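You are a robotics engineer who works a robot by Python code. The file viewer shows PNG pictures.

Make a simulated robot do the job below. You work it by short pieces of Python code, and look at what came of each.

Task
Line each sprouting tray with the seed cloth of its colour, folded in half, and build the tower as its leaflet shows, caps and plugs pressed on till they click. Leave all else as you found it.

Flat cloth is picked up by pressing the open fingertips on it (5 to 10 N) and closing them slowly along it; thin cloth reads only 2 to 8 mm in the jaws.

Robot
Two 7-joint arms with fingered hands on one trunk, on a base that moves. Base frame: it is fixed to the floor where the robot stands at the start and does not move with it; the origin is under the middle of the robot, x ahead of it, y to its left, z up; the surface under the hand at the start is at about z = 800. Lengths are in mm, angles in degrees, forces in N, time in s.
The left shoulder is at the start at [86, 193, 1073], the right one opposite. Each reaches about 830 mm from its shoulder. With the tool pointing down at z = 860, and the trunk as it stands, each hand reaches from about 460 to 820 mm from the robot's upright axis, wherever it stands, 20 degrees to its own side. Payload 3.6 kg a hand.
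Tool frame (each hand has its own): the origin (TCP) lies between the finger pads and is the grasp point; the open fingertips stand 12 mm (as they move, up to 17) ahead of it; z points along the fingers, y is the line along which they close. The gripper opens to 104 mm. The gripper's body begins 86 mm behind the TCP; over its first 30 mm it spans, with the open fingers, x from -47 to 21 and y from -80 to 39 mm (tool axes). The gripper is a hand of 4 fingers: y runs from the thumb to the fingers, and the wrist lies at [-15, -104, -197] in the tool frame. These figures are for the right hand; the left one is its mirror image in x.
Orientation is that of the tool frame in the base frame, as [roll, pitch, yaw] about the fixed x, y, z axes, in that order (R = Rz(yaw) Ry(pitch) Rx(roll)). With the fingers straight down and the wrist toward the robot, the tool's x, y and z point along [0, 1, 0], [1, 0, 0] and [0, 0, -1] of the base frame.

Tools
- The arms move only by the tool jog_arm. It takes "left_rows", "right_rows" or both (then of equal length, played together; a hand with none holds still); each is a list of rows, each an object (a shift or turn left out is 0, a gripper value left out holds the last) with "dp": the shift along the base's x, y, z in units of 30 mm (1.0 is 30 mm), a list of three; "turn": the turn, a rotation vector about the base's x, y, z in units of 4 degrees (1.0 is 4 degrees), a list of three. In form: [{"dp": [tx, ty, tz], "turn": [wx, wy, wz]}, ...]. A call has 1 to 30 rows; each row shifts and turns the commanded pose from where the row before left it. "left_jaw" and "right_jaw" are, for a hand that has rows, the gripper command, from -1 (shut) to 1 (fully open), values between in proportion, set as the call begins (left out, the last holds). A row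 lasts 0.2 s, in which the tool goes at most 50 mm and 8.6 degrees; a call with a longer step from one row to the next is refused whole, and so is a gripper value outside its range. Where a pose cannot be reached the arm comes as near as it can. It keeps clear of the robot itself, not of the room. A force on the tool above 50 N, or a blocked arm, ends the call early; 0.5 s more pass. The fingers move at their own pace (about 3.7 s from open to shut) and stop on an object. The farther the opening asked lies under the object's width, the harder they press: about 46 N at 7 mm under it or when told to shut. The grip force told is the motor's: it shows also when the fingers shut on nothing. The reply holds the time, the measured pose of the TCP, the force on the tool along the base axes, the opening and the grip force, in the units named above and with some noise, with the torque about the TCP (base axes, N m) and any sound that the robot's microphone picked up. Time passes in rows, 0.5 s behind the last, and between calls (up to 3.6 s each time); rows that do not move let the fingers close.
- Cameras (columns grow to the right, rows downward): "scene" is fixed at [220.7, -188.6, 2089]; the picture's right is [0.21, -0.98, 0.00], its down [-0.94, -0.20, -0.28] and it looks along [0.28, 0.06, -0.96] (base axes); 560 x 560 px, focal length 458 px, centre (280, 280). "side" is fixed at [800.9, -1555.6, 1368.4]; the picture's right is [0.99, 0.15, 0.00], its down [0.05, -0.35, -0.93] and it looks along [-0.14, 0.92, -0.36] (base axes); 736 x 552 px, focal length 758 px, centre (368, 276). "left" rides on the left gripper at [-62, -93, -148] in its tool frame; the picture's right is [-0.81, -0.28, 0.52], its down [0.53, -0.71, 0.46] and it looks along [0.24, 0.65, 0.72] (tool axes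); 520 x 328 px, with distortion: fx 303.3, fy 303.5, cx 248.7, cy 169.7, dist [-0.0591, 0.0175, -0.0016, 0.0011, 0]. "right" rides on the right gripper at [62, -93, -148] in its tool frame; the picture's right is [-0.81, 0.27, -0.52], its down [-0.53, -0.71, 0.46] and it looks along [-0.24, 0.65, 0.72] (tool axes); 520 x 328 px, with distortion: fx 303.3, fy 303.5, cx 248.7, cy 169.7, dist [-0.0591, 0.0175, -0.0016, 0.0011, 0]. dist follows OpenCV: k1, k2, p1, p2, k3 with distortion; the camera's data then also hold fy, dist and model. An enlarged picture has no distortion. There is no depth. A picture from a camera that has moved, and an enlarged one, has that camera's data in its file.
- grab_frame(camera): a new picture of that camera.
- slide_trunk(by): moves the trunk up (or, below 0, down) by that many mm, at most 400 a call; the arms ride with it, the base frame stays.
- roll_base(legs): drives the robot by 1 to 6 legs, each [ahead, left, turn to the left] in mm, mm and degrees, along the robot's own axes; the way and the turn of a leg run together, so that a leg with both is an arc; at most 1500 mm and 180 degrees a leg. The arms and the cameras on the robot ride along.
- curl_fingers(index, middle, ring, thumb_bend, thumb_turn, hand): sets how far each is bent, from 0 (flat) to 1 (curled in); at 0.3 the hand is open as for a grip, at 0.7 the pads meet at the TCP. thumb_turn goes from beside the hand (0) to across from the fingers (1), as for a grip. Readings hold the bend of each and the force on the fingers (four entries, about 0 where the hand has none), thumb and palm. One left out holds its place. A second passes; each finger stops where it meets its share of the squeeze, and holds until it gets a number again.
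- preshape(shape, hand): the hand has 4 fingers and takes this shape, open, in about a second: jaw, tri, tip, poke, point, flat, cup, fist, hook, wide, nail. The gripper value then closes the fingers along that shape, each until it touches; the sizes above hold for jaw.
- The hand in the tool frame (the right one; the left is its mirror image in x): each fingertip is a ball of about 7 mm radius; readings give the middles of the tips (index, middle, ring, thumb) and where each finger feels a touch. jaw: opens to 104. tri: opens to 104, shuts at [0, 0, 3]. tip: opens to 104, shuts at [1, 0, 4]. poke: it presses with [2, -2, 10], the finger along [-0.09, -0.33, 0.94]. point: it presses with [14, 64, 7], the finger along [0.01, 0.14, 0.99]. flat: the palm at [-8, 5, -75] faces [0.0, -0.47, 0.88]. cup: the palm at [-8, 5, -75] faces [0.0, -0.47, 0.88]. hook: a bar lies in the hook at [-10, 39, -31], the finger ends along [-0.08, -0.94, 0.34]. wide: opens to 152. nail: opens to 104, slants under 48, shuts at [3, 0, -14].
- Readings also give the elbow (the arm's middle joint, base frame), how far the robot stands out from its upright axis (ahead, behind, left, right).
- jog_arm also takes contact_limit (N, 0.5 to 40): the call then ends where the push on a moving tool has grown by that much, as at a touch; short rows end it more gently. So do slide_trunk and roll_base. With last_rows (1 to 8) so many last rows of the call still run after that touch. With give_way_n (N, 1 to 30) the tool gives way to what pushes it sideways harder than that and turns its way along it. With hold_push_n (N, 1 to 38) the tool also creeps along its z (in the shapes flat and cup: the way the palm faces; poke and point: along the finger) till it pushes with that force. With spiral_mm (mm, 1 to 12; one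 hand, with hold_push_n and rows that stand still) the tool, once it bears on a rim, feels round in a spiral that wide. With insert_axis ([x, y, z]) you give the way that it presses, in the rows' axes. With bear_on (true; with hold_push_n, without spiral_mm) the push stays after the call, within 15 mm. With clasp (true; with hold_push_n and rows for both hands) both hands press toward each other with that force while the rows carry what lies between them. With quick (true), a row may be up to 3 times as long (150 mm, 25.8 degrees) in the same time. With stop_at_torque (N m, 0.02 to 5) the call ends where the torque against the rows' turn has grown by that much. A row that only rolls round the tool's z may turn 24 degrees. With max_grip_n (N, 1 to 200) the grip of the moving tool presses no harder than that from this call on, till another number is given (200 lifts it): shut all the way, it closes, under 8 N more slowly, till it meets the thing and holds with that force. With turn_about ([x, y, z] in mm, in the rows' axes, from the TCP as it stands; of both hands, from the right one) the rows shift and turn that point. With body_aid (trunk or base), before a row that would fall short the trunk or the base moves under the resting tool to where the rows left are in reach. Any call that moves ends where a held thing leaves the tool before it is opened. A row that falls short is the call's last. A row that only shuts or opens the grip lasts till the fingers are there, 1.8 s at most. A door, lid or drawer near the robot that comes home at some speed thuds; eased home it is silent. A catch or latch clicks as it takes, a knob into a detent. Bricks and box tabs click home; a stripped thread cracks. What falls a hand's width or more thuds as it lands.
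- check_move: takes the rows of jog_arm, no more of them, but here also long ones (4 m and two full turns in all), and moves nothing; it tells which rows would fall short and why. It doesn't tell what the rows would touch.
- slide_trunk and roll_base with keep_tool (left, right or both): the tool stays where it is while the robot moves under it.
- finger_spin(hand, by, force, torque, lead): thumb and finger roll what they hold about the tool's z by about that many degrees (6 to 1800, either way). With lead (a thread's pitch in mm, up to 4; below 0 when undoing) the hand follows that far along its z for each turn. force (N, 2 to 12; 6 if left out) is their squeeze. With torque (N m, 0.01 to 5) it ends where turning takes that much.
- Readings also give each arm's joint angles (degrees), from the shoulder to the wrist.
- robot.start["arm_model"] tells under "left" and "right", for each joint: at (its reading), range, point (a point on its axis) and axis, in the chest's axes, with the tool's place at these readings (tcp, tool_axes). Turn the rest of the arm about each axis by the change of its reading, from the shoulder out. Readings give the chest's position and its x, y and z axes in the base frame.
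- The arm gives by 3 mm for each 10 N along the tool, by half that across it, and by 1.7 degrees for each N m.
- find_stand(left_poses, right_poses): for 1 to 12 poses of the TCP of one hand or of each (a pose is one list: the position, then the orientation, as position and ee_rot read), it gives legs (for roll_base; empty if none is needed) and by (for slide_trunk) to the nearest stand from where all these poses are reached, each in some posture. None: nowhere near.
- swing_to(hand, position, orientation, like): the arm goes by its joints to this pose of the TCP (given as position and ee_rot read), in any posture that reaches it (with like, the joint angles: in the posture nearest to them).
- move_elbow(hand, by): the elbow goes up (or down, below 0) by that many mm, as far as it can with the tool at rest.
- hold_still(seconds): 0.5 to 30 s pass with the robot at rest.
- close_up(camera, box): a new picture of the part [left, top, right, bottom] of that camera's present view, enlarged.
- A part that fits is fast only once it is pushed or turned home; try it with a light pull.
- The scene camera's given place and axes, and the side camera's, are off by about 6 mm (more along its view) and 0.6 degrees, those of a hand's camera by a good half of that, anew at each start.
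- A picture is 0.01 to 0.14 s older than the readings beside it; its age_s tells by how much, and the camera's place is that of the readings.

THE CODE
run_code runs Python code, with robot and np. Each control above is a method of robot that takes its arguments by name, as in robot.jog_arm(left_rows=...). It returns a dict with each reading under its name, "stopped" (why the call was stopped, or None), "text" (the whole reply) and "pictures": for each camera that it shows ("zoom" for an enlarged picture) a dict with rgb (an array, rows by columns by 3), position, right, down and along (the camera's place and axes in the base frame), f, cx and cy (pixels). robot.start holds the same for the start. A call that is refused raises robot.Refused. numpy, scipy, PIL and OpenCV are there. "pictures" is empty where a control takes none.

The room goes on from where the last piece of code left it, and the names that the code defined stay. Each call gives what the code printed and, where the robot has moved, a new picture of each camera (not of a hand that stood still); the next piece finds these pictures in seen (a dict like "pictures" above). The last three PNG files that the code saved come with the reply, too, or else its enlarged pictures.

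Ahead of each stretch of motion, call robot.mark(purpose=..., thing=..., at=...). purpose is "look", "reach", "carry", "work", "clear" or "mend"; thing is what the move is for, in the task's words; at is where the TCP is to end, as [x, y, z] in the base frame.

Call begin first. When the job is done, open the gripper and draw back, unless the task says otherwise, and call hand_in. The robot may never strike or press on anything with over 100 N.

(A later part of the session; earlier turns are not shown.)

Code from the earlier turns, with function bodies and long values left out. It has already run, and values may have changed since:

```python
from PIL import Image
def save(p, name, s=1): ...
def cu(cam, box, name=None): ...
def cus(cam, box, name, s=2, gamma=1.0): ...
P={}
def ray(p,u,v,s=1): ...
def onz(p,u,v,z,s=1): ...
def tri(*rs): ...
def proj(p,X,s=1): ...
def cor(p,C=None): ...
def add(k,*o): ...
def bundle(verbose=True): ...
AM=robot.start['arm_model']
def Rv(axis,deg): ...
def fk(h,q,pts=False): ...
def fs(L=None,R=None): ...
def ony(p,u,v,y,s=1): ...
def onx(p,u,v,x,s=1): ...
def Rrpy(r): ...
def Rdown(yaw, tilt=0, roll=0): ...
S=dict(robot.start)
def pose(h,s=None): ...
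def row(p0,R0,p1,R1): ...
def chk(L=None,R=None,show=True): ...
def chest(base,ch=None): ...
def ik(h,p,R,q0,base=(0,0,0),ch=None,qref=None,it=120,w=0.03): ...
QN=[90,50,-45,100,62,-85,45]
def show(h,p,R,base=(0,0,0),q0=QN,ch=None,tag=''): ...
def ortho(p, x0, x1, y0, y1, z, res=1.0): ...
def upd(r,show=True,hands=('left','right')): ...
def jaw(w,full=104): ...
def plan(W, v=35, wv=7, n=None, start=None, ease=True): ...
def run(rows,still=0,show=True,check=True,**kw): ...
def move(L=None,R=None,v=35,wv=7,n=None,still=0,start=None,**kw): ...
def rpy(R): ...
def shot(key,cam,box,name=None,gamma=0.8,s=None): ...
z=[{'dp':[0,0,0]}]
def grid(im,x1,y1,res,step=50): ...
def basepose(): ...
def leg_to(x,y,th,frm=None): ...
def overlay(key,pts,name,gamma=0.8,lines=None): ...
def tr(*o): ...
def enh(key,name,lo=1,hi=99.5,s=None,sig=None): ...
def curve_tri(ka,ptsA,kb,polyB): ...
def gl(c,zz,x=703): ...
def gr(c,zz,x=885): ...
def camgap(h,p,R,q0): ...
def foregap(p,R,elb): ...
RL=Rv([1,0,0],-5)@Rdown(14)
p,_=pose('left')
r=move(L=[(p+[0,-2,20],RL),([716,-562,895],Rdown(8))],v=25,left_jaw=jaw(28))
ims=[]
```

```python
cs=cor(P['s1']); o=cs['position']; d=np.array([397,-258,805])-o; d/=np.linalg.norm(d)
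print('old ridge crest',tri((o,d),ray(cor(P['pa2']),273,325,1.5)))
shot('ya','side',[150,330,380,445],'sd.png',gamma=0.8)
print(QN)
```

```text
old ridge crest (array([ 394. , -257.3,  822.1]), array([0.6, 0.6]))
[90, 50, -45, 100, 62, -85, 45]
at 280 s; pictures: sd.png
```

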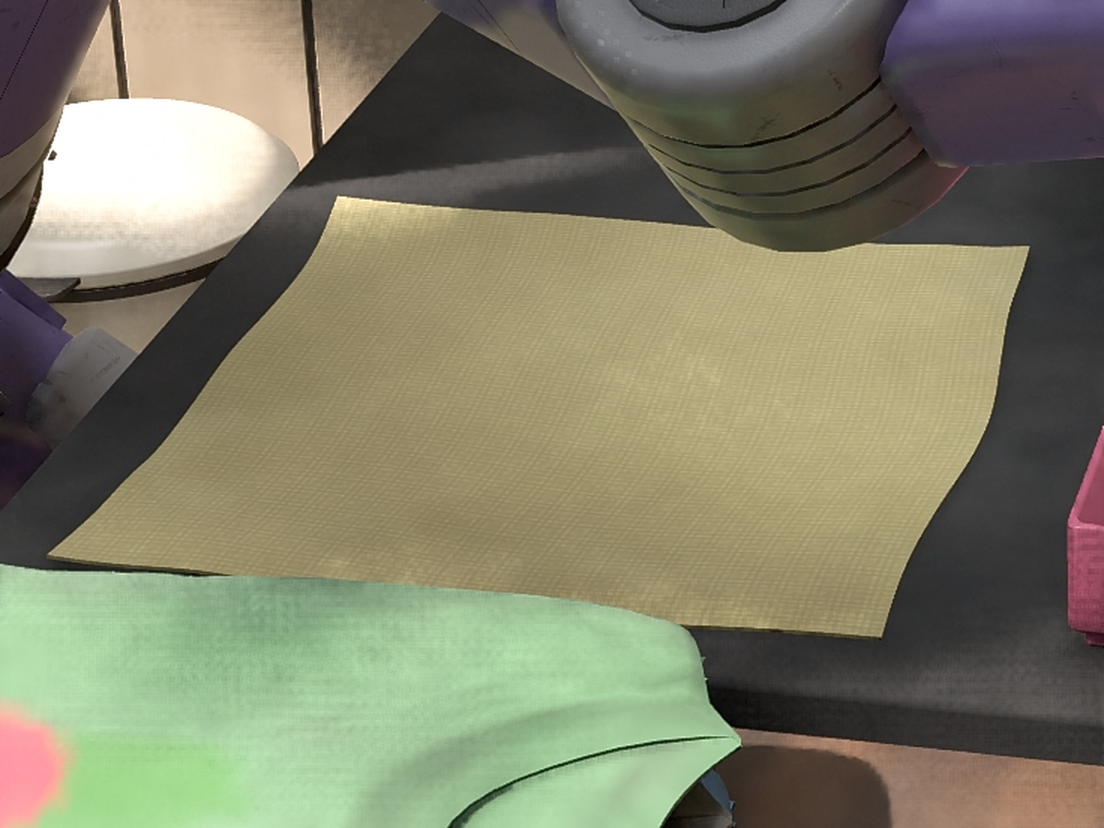

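```python
c=cor(P['ya'])
ne=np.array([onz(c,u,v,801.5,1.5) for u,v in [(338,197),(310,260),(225,360),(150,455),(48,555)]]); fe=np.array([onz(c,u,v,801.5,1.5) for u,v in [(1029,247),(1005,330),(990,420),(960,475),(910,560),(881,637)]])
print(ne.round(1)); print(fe.round(1))
for y in (-467,-643): print(y,np.interp(-y,-ne[:,1],ne[:,0]).round(1),np.interp(-y,-fe[:,1],fe[:,0]).round(1))
qL=np.array([60,30,-40,110,40,-60,30]); 
for Bp in [(0,-555,0),(0,-480,0),(10,-470,-8),(-20,-450,-10)]:
    print(Bp)
    for zz in (812,985):
        show('left',[494,-467,zz],Rdown(90),Bp); show('right',[494,-643,zz],Rdown(90),Bp)
for Bp in [(130,100,25),(100,100,20),(60,100,15)]:
    print(Bp)
    for x,zz in ((470,985),(640,846)):
        show('left',[x,490,zz],Rdown(90),Bp); show('right',[x,316,zz],Rdown(90),Bp)
print(AM['left']['range'])
```

```text
[[ 369.  -429.9  801.5]
 [ 376.2 -479.4  801.5]
 [ 373.4 -553.   801.5]
 [ 372.9 -615.7  801.5]
 [ 365.6 -676.5  801.5]]
[[ 620.1 -432.6  801.5]
 [ 622.  -494.5  801.5]
 [ 627.3 -555.   801.5]
 [ 623.9 -590.3  801.5]
 [ 618.1 -641.1  801.5]
 [ 617.8 -683.1  801.5]]
-467 374.4 621.1
-643 369.6 618.1
(0, -555, 0)
 left [ 494 -467  812] q [103.  43. -79. 127.  38. -90.  80.] err 0.0 0.0 marg 17 d 323 elb [ 320. -172.  987.]
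 right [ 494 -643  812] q [103.  43. -79. 127.  38. -90.  80.] err 0.0 0.0 marg 17 d 323 elb [ 320. -938.  987.]
 left [ 494 -467  985] q [133.  42. -78. 124.  69. -96.  79.] err 0.0 0.0 marg 19 d 335 elb [ 333. -175. 1118.]
 right [ 494 -643  985] q [133.  42. -78. 124.  69. -96.  79.] err 0.0 0.0 marg 19 d 335 elb [ 333. -935. 1118.]
(0, -480, 0)
 left [ 494 -467  812] q [109.  29. -87. 120.  40. -93.  89.] err 0.0 0.0 marg 22 d 351 elb [ 365. -164.  999.]
 right [ 494 -643  812] q [ 94.  56. -69. 129.  40. -83.  69.] err 0.0 0.0 marg 15 d 310 elb [ 262. -916.  983.]
 left [ 494 -467  985] q [137.  28. -82. 117.  69. -96.  87.] err 0.0 0.0 marg 19 d 362 elb [ 367. -166. 1140.]
 right [ 494 -643  985] q [127.  55. -71. 126.  70. -94.  67.] err 0.0 0.0 marg 18 d 323 elb [ 286. -913. 1094.]
(10, -470, -8)
 left [ 494 -467  812] q [109.  37. -87. 128.  40. -96.  95.] err 0.0 0.0 marg 16 d 318 elb [ 400. -163. 1005.]
 right [ 494 -643  812] q [ 98.  47. -72. 125.  40. -83.  66.] err 0.0 0.0 marg 19 d 327 elb [ 250. -909.  976.]
 left [ 494 -467  985] q [139.  37. -83. 125.  71. -99.  93.] err 0.0 0.0 marg 16 d 331 elb [ 400. -165. 1143.]
 right [ 494 -643  985] q [128.  46. -72. 123.  69. -91.  66.] err 0.0 0.0 marg 21 d 339 elb [ 273. -909. 1098.]
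(-20, -450, -10)
 left [ 494 -467  812] q [109.  36. -85. 121.  40. -95.  92.] err 0.0 0.0 marg 20 d 346 elb [ 382. -163. 1003.]
 right [ 494 -643  812] q [ 97.  44. -70. 117.  42. -79.  59.] err 0.0 0.0 marg 27 d 364 elb [ 216. -887.  972.]
 left [ 494 -467  985] q [137.  35. -83. 118.  69. -99.  89.] err 0.0 0.0 marg 16 d 358 elb [ 385. -166. 1137.]
 right [ 494 -643  985] q [126.  43. -71. 114.  67. -89.  58.] err 0.0 0.0 marg 26 d 374 elb [ 240. -888. 1090.]
(130, 100, 25)
 left [470 490 985] q [112.  69. -52. 126.  83. -82.  30.] err 0.0 0.0 marg 18 d 327 elb [ 131.  624. 1061.]
 right [470 316 985] q [ 153.    6.  -91.  117.   90. -105.  132.] err 0.0 0.0 marg 10 d 364 elb [ 540.   74. 1223.]
 left [640 490 846] q [100.  41. -60.  94.  59. -69.  22.] err 0.0 0.0 marg 46 d 453 elb [262. 579. 983.]
 right [640 316 846] q [122.  20. -93. 103.  52. -98. 106.] err 0.0 0.0 marg 17 d 420 elb [ 597.   19. 1059.]
(100, 100, 20)
 left [470 490 985] q [110.  71. -51. 124.  82. -82.  30.] err 0.0 0.0 marg 20 d 336 elb [ 131.  623. 1061.]
 right [470 316 985] q [ 150.    4.  -91.  111.   84. -103.  124.] err 0.0 0.0 marg 12 d 388 elb [ 509.   51. 1210.]
 left [640 490 846] q [ 99.  44. -58.  91.  59. -69.  21.] err 0.0 0.0 marg 46 d 464 elb [260. 574. 985.]
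 right [640 316 846] q [119.  14. -89.  93.  49. -95.  97.] err 0.0 0.0 marg 20 d 457 elb [ 553.   12. 1046.]
(60, 100, 15)
 left [470 490 985] q [109.  73. -50. 120.  80. -82.  29.] err 0.0 0.0 marg 24 d 353 elb [ 129.  619. 1061.]
 right [470 316 985] q [ 147.    2.  -90.  103.   79. -102.  114.] err 0.0 0.0 marg 13 d 418 elb [ 467.   30. 1193.]
 left [640 490 846] q [ 99.  45. -56.  84.  60. -68.  18.] err 0.0 0.0 marg 47 d 485 elb [257. 562. 988.]
 right [640 316 846] q [116.   6. -84.  79.  44. -91.  86.] err 0.0 0.0 marg 24 d 501 elb [ 494.   15. 1032.]
[[-66.0, 170.0], [-23.0, 147.0], [-147.0, 147.0], [2.0, 144.0], [-164.0, 164.0], [-115.0, 115.0], [-172.0, 172.0]]
at 280 s; pictures: none, as the robot has not moved
```

```python
robot.mark(purpose='reach',thing='yellow seed cloth',at=[497,-555,830])
Bn=(0,-520,0); B=basepose()
def rel(p,R,Bfrom,Bto):
    # pose that, riding from base Bfrom to Bto, ends as (p,R)
    Rz=Rv([0,0,1],Bfrom[2]-Bto[2]); return Rz@(np.array(p,float)-[Bto[0],Bto[1],0])+[Bfrom[0],Bfrom[1],0], Rz@R
Lt=rel([497,-467,885],Rdown(90),B,Bn); Rt=rel([493,-643,885],Rdown(90),B,Bn); print(Lt[0],Rt[0])
Lp=[([735,-440,915],Rdown(50)),Lt]; Rp=[([820,-560,915],Rdown(128)),Rt]
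c=chk(Lp,Rp)
if 'every row' in c['text']:
    r=move(L=Lp,R=Rp,v=35,left_jaw=jaw(56),right_jaw=jaw(56),show=False)
    r=robot.roll_base(legs=[leg_to(*Bn)]); upd(r)
```

```text
[ 748.7 -320.5  885. ] [ 749.6 -496.6  885. ]
every row is in reach
left fingertips at the last pose, as now bent (base frame): [[770.0, -326.0, 881.0], [769.0, -309.0, 881.0], [769.0, -292.0, 885.0], [727.0, -321.0, 882.0]]
right fingertips at the last pose, as now bent (base frame): [[764.0, -490.0, 881.0], [765.0, -507.0, 881.0], [765.0, -524.0, 885.0], [733.0, -497.0, 882.0]]
left [ 496.6 -467.4  885.7] [180.   0.  90.] F [ 0.1 -0.2  0.2] T [0.04, 0.03, 0.01] w 53.4 g 0.0 ff [0.1, 0.1, 0.0, 0.1, 0.0, 0.1] q [135, 36, -100, 124, 58, -82, 93] elb [351.0, -168.0, 1120.0]
right [ 491.8 -643.6  885. ] [-179.8   -0.2   90.3] F [-0.3  0.   0.3] T [0.0, -0.02, -0.01] w 53.9 g 0.1 ff [0.0, 0.1, 0.0, 0.1, 0.0, 0.0] q [92, 42, -51, 130, 44, -103, 64] elb [301.0, -906.0, 958.0]
t 285.8 base [-4.9, -519.4, -0.1] chest [66.9, -520.0, 1085.4] stopped None
  >> stops so far 1
at 286 s; pictures: scene, right, left, side
```

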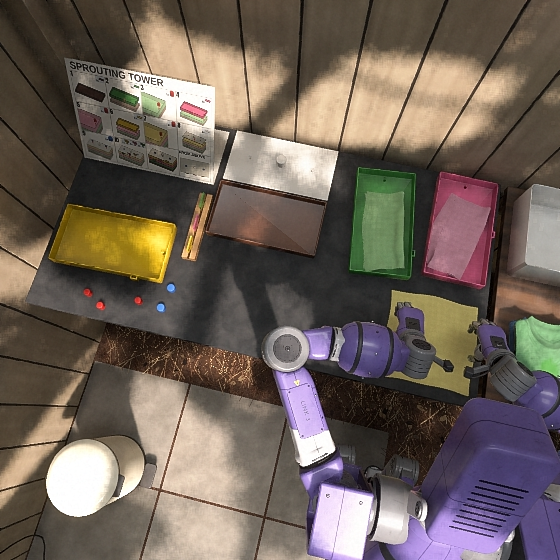

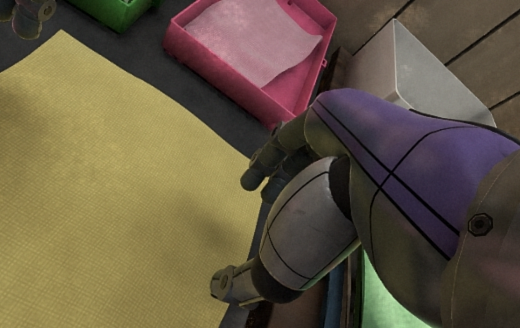

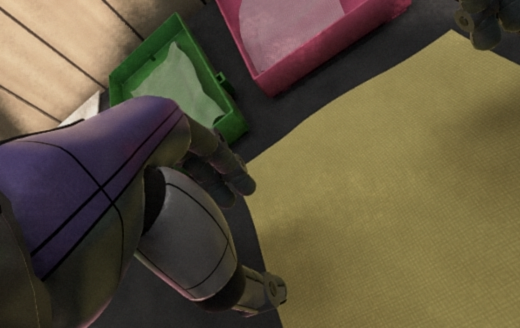

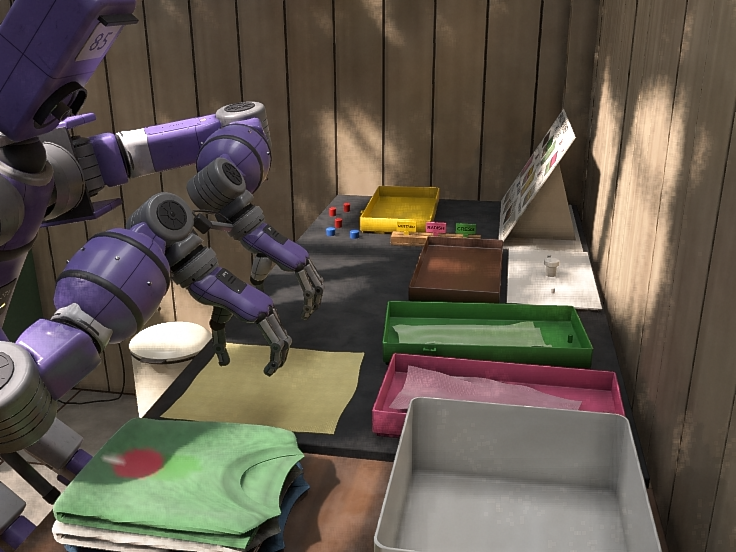

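```python
shot('gs','scene',[340,160,430,290],'s1.png'); shot('ps','scene',[415,160,510,295],'s2.png')
shot('gd','side',[365,290,635,445]); 
shot('hp','side',[170,255,320,385],'sd.png',gamma=0.6)
```

```text
at 286 s; pictures: s1.png, s2.png, sd.png
```

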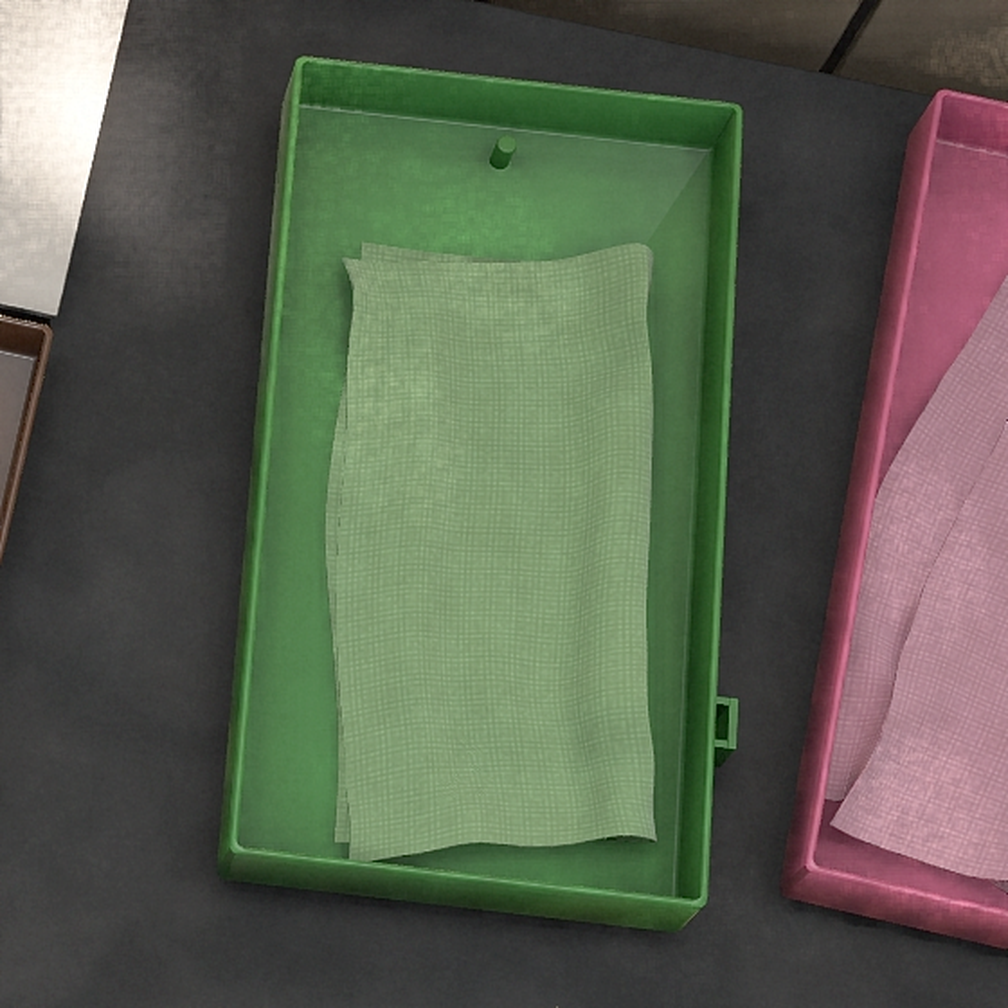

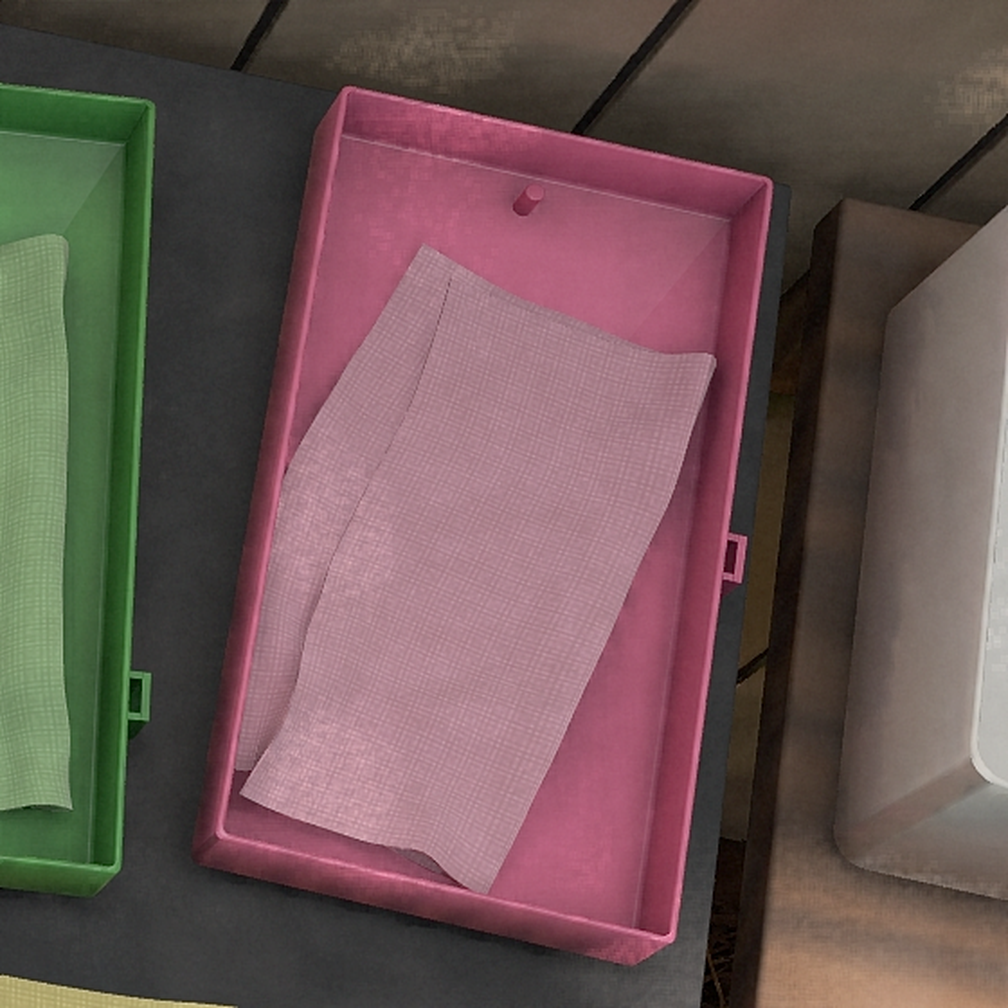

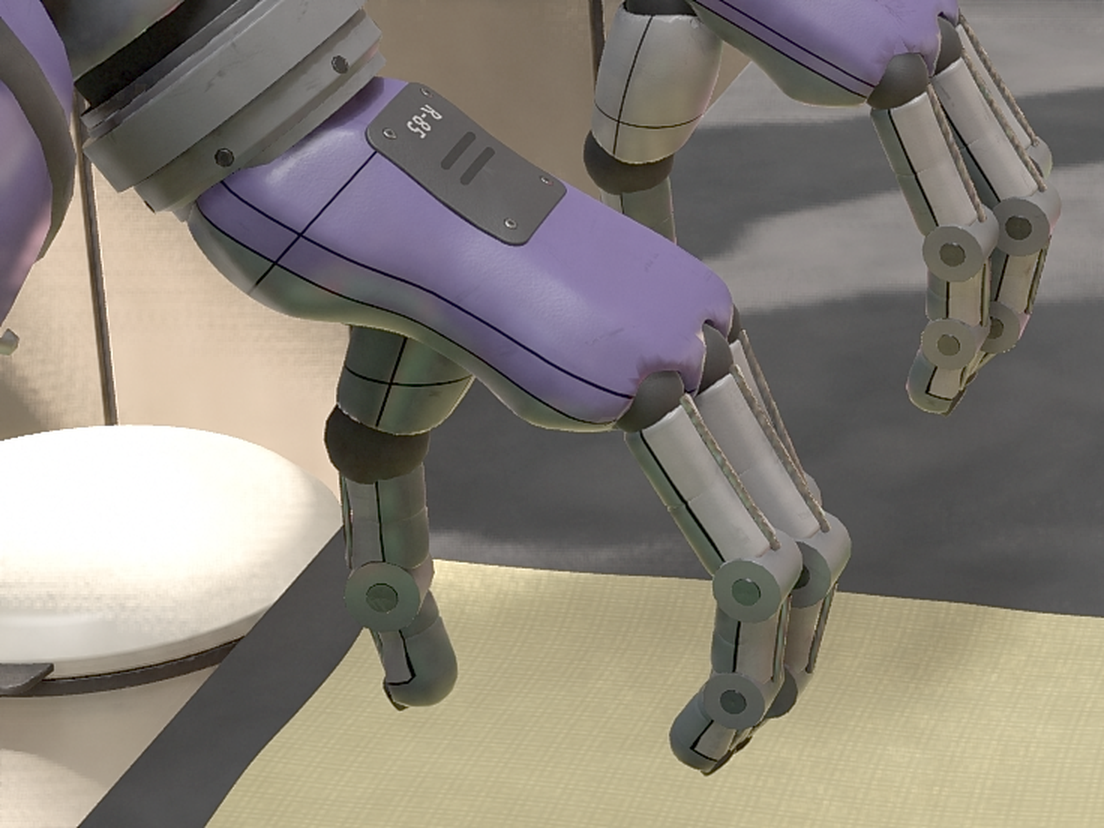

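```python
robot.mark(purpose='reach',thing='yellow seed cloth',at=[496,-555,812])
RL=Rdown(90,0.55); RR=Rdown(90,0.2)
r=move(L=[([497.8,-467,816],RL)],R=[([493.9,-643,816],RR)],v=22,left_jaw=jaw(70),right_jaw=jaw(70),show=False)
T0={h:np.array(S[h+'_wrist_torque']) for h in('left','right')}; print(T0,S['left_width'],S['right_width'])
r=robot.jog_arm(left_rows=z*7,right_rows=z*7,hold_push_n=6.5,left_jaw=jaw(70),right_jaw=jaw(70),max_grip_n=14); upd(r)
for h in T0: print(h,'load centre x',(-(S[h+'_wrist_torque'][1]-T0[h][1])/S[h+'_wrist_force'][2]*1000).round(),S[h+'_fingertips'])
```

```text
{'left': array([-0. ,  0.1, -0. ]), 'right': array([ 0. , -0.1,  0. ])} 72.0 69.1
left [ 497.2 -467.3  812.7] [179.5  -0.1  90. ] F [-0.3 -0.5  6.2] T [0.06, 0.17, 0.0] w 52.2 g 1.6 ff [0.0, 0.0, 0.0, 0.0, 0.3, 0.0] q [127, 35, -106, 123, 46, -79, 97] elb [357.0, -174.0, 1078.0]
right [ 494.2 -643.8  812.3] [179.4   0.2  90.2] F [-1.2 -0.8  6.5] T [-0.05, -0.06, -0.02] w 69.0 g 0.0 ff [0.0, 0.1, 0.1, 0.0, 0.0, 0.0] q [83, 44, -56, 128, 33, -94, 64] elb [275.0, -911.0, 925.0]
t 289.2 base [-5.4, -519.6, -0.1] chest [66.3, -520.1, 1084.3] stopped None
  >> left_mean force [-0.48, -0.12, 5.29]
  >> right_mean force [-0.6, -0.34, 4.97]
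  >> left joints allow a turn about the tool's z of [60.0, -90.0]
  >> right joints allow a turn about the tool's z of [100.0, -230.0]
  >> stops so far 1
left load centre x -18.0 [[-5.7, 30.8, 3.7], [11.2, 33.6, 3.7], [27.4, 28.1, 0.0], [-0.3, -34.9, 3.3]]
right load centre x 2.0 [[5.4, 41.1, 3.8], [-10.3, 41.1, 4.2], [-26.9, 42.7, 0.7], [-0.1, -43.2, 3.1]]
at 289 s; pictures: scene, right, left, side
```

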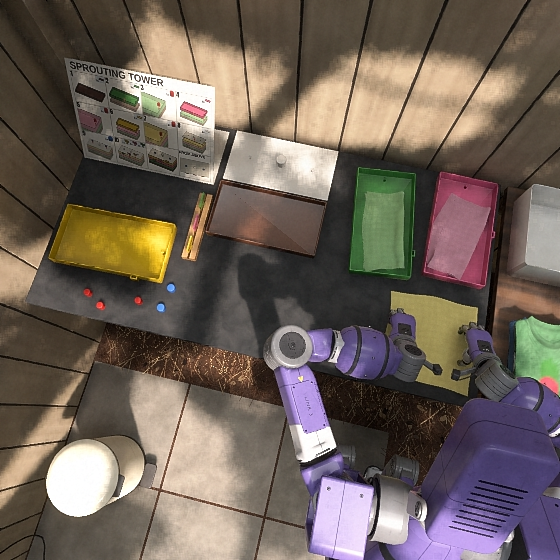

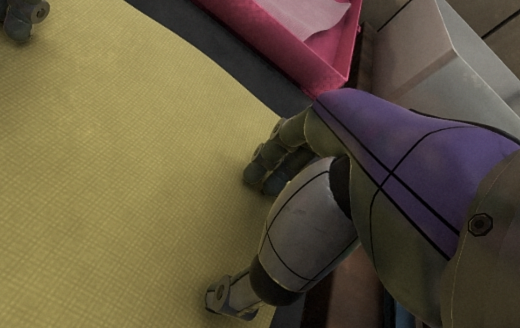

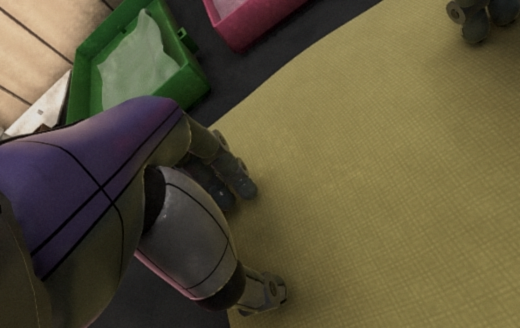

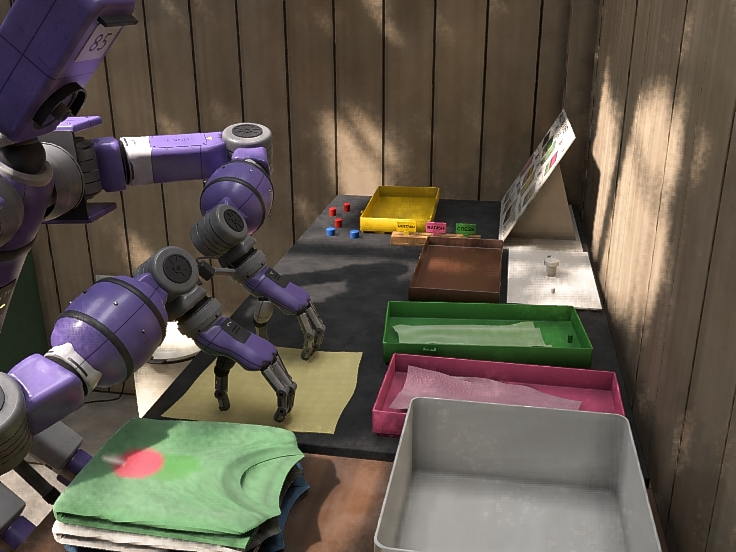

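```python
shot('yb','side',[150,300,380,445],'sd.png',gamma=0.7)
shot('ys','scene',[375,280,495,405])
im=ortho(P['ys'],350,640,-700,-410,803,0.33); Image.fromarray(grid(im,640,-410,0.33,25)).save('o.png')
```

```text
at 289 s; pictures: sd.png, o.png
```

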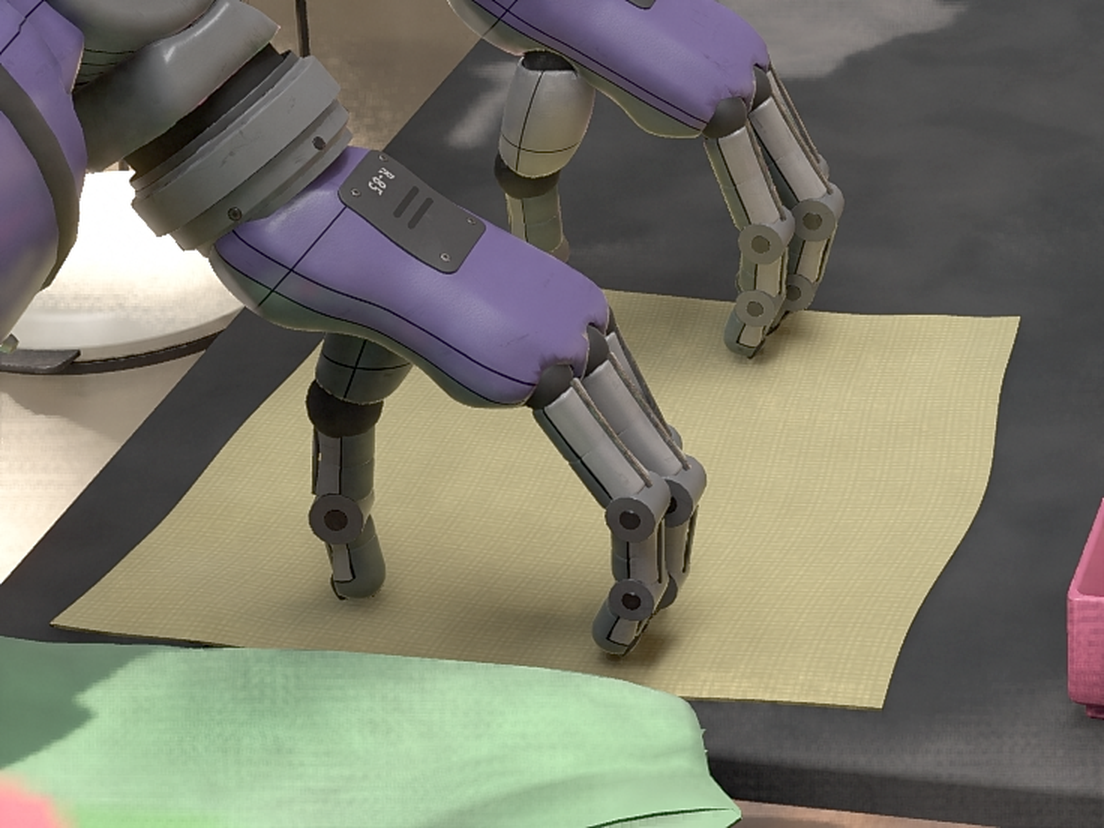

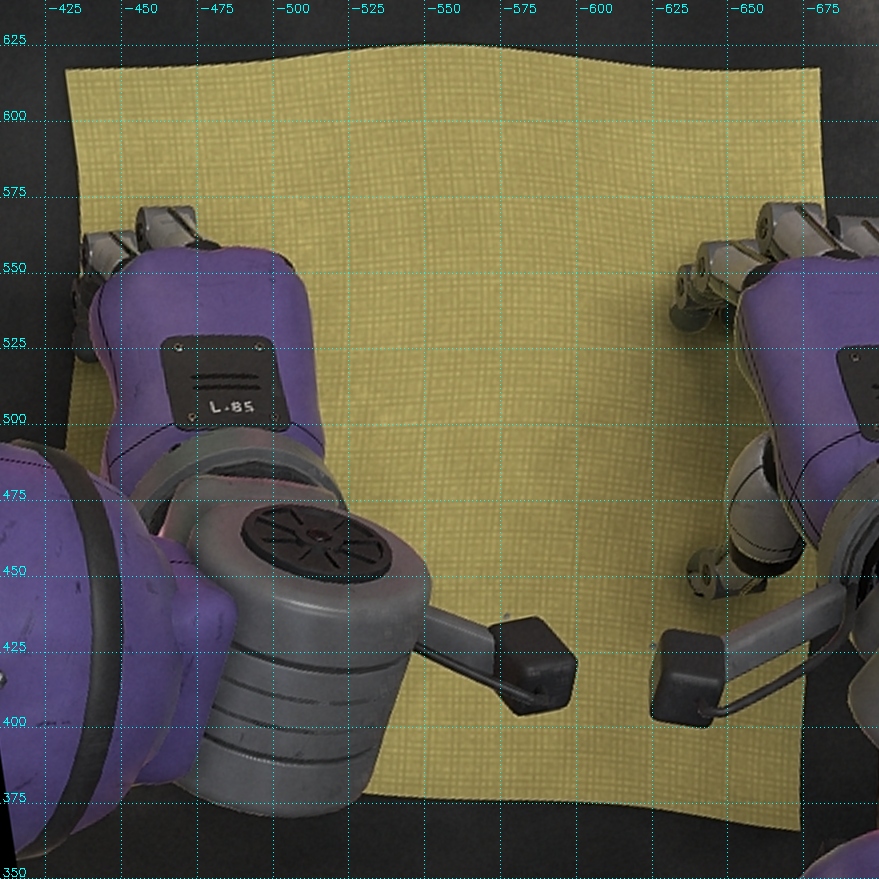

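```python
RL=Rdown(90,0.3)
r=move(L=[([496.5,-467,818],RL)],n=1,left_jaw=jaw(52),show=False)
r=robot.jog_arm(left_rows=z*3,left_jaw=jaw(70)); upd(r,False)
w=S['left_width']; print(w,S['left_wrist_torque'],S['left_position']); T0['left']=np.array(S['left_wrist_torque'])
r=robot.jog_arm(left_rows=[{'dp':[0,0,-3/30]}]+z*5,hold_push_n=6.5,left_jaw=jaw(max(w+0.7,70))); upd(r)
for h in T0: print(h,'load centre x',(-(S[h+'_wrist_torque'][1]-T0[h][1])/S[h+'_wrist_force'][2]*1000).round(),S[h+'_fingertips'])
```

```text
72.3 [0.01, 0.05, 0.0] [497.4, -466.3, 815.7]
left [ 498.  -467.   812.3] [179.3  -0.1  90. ] F [ 0.8 -0.5  5.5] T [0.06, 0.05, 0.0] w 50.4 g 1.4 ff [0.0, 0.0, 0.1, 0.0, 0.1, 0.0] q [126, 35, -106, 123, 45, -79, 97] elb [357.0, -173.0, 1077.0]
right [ 494.  -643.7  812.2] [179.4   0.2  90.2] F [-1.5 -0.2  6.6] T [-0.06, 0.01, -0.01] w 68.8 g 0.1 ff [0.0, 0.0, 0.0, 0.1, 0.1, 0.0] q [83, 44, -56, 128, 33, -94, 64] elb [275.0, -911.0, 925.0]
t 293.0 base [-5.3, -519.6, -0.1] chest [66.5, -520.1, 1084.3] stopped None
  >> left_mean force [-0.8, 0.08, 7.08]
  >> right_mean force [-2.08, -0.56, 6.41]
  >> left joints allow a turn about the tool's z of [60.0, -90.0]
  >> stops so far 1
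left load centre x -0.0 [[-6.0, 30.5, 3.0], [10.7, 33.1, 4.4], [26.6, 25.6, 0.4], [0.4, -32.8, 3.4]]
right load centre x -9.0 [[5.4, 41.1, 3.8], [-11.0, 43.3, 4.2], [-26.9, 42.7, 0.7], [-0.1, -43.2, 3.1]]
at 293 s; pictures: scene, side
```

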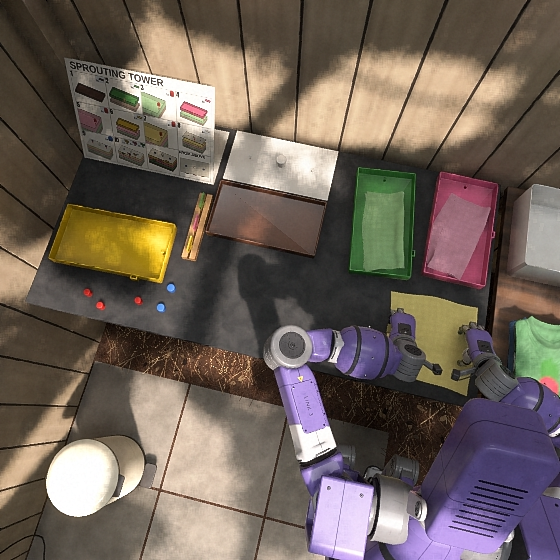

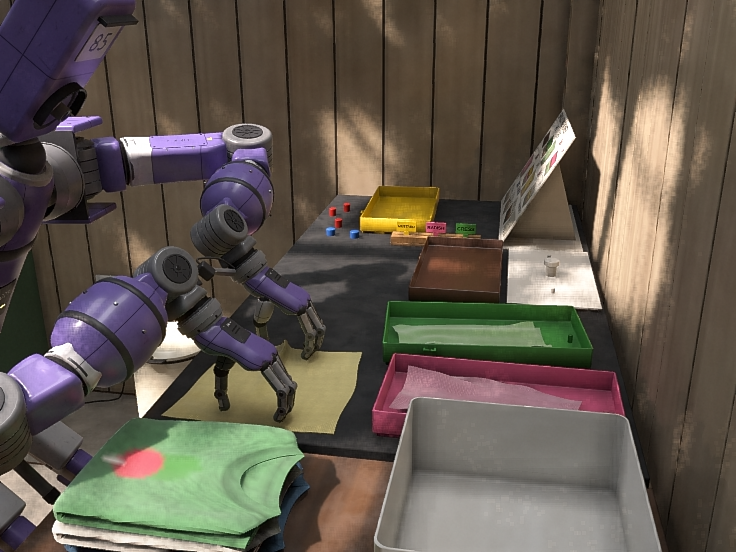

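```python
shot('yb','side',[230,310,380,400],'sd.png',gamma=0.7)
shot('ys','scene',[375,280,495,405])
im=ortho(P['ys'],350,640,-700,-410,803,0.33); Image.fromarray(grid(im,640,-410,0.33,25)).save('o.png')
shot('r1','right',[0,0,300,328],'r.png',gamma=0.6)
```

```text
at 293 s; pictures: sd.png, o.png, r.png
```

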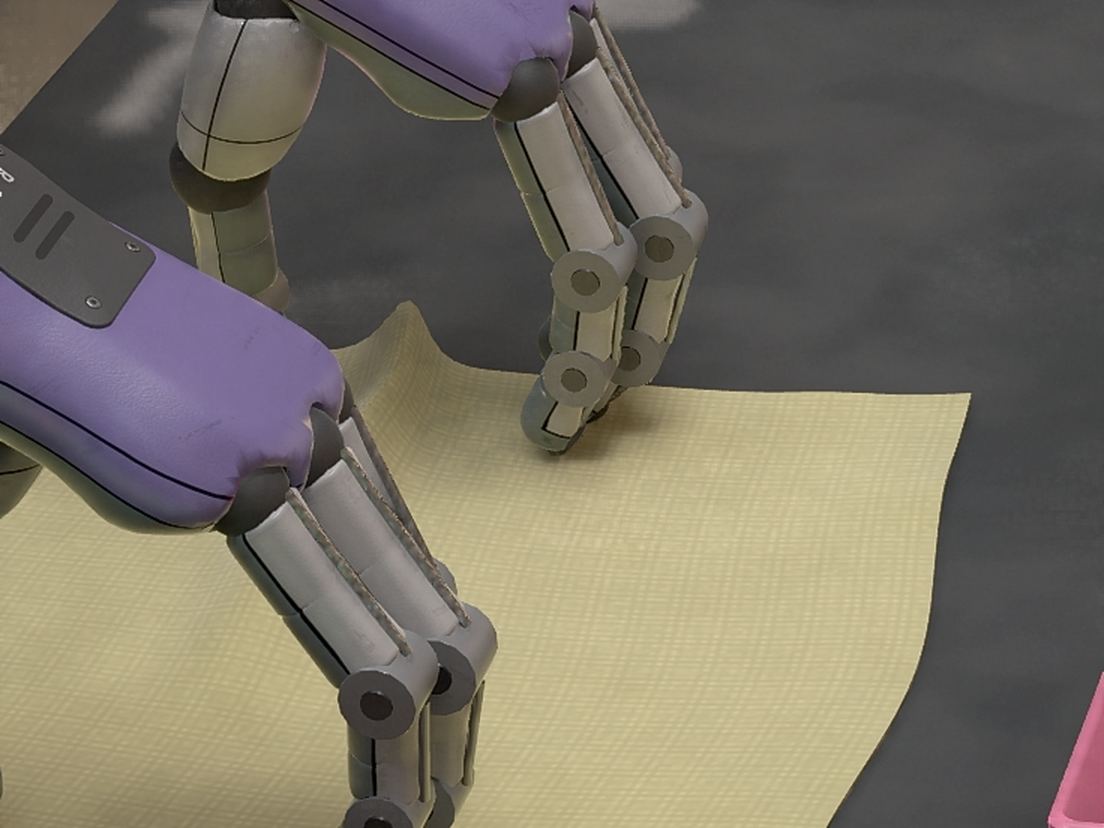

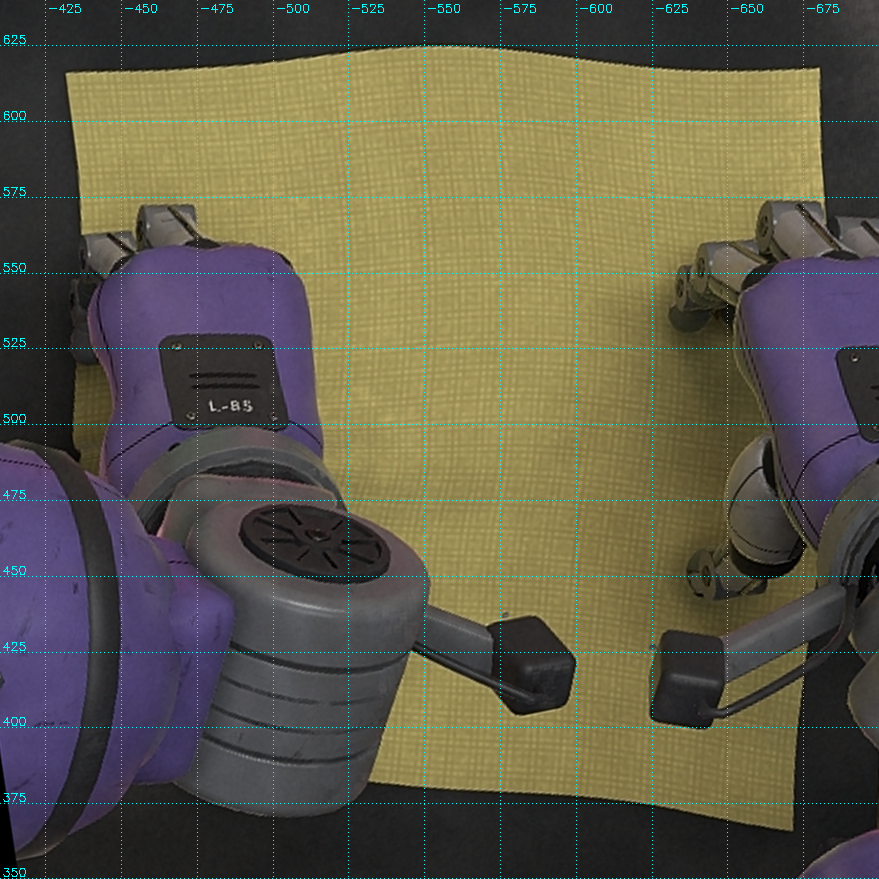

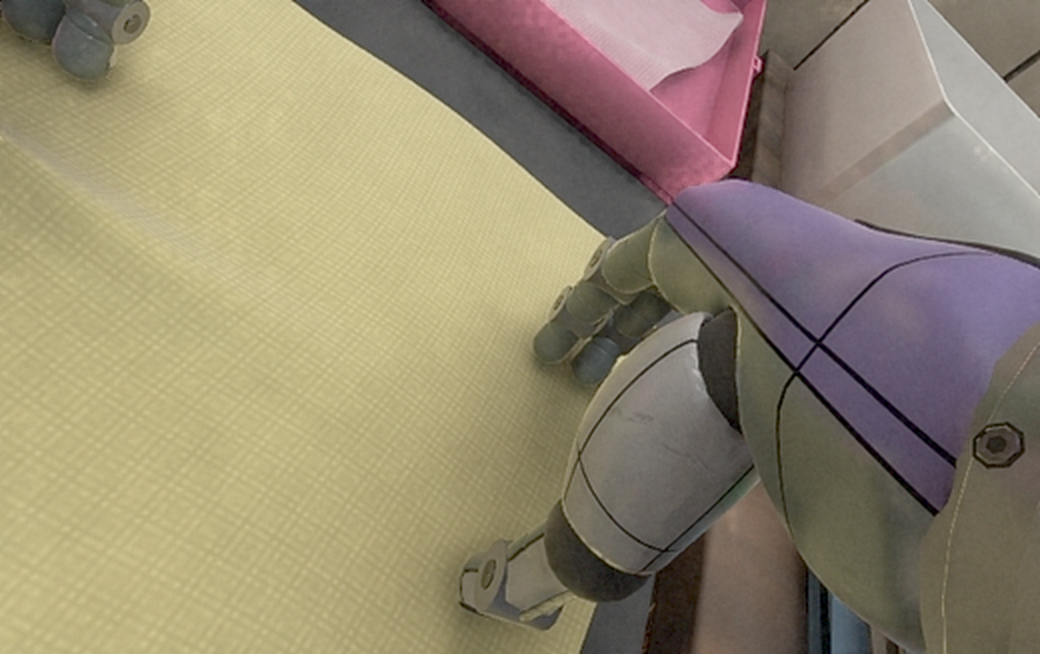

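```python
robot.mark(purpose='work',thing='yellow seed cloth',at=[496,-555,812])
r=robot.jog_arm(left_rows=[{'dp':[0,-0.15/30,0]}]*12,right_rows=[{'dp':[0,0.15/30,0]}]*12,hold_push_n=6.5,left_jaw=jaw(1),right_jaw=jaw(1),max_grip_n=14); upd(r)
print(S['left_fingertips'],S['right_fingertips'])
shot('yb','side',[170,310,380,445],'sd.png',gamma=0.7)
shot('ys','scene',[375,280,495,405])
im=ortho(P['ys'],350,640,-700,-410,803,0.33); Image.fromarray(grid(im,640,-410,0.33,25)).save('o.png')
shot('r1','right',[0,0,300,328],'r.png',gamma=0.6)
```

```text
left [ 499.  -466.8  811.9] [179.4   0.   90.2] F [0.7 3.7 7.8] T [-0.01, -0.02, 0.04] w 4.2 g 13.9 ff [0.0, 0.0, 0.0, 0.0, 0.2, 0.0] q [126, 35, -106, 123, 45, -79, 97] elb [357.0, -173.0, 1075.0]
right [ 494.1 -642.5  812.5] [179.2   0.2  90.1] F [ 0.2 -1.9  7.1] T [0.0, -0.13, -0.03] w 10.2 g 13.6 ff [0.0, 0.0, 0.1, 0.1, 0.0, 0.0] q [83, 44, -56, 128, 32, -94, 64] elb [275.0, -911.0, 924.0]
t 298.1 base [-5.4, -519.6, -0.1] chest [66.4, -519.9, 1084.3] stopped None
  >> left joints allow a turn about the tool's z of [60.0, -90.0]
  >> right joints allow a turn about the tool's z of [100.0, -230.0]
  >> stops so far 1
[[-6.6, 6.6, 2.9], [10.0, 3.3, 1.9], [27.5, 3.4, 1.0], [0.0, 0.8, -1.2]] [[7.6, 9.6, 4.2], [-10.6, 17.4, 3.4], [-28.0, 10.4, 0.1], [1.1, -4.2, 0.9]]
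at 298 s; pictures: scene, right, left, side, sd.png, o.png, r.png
```

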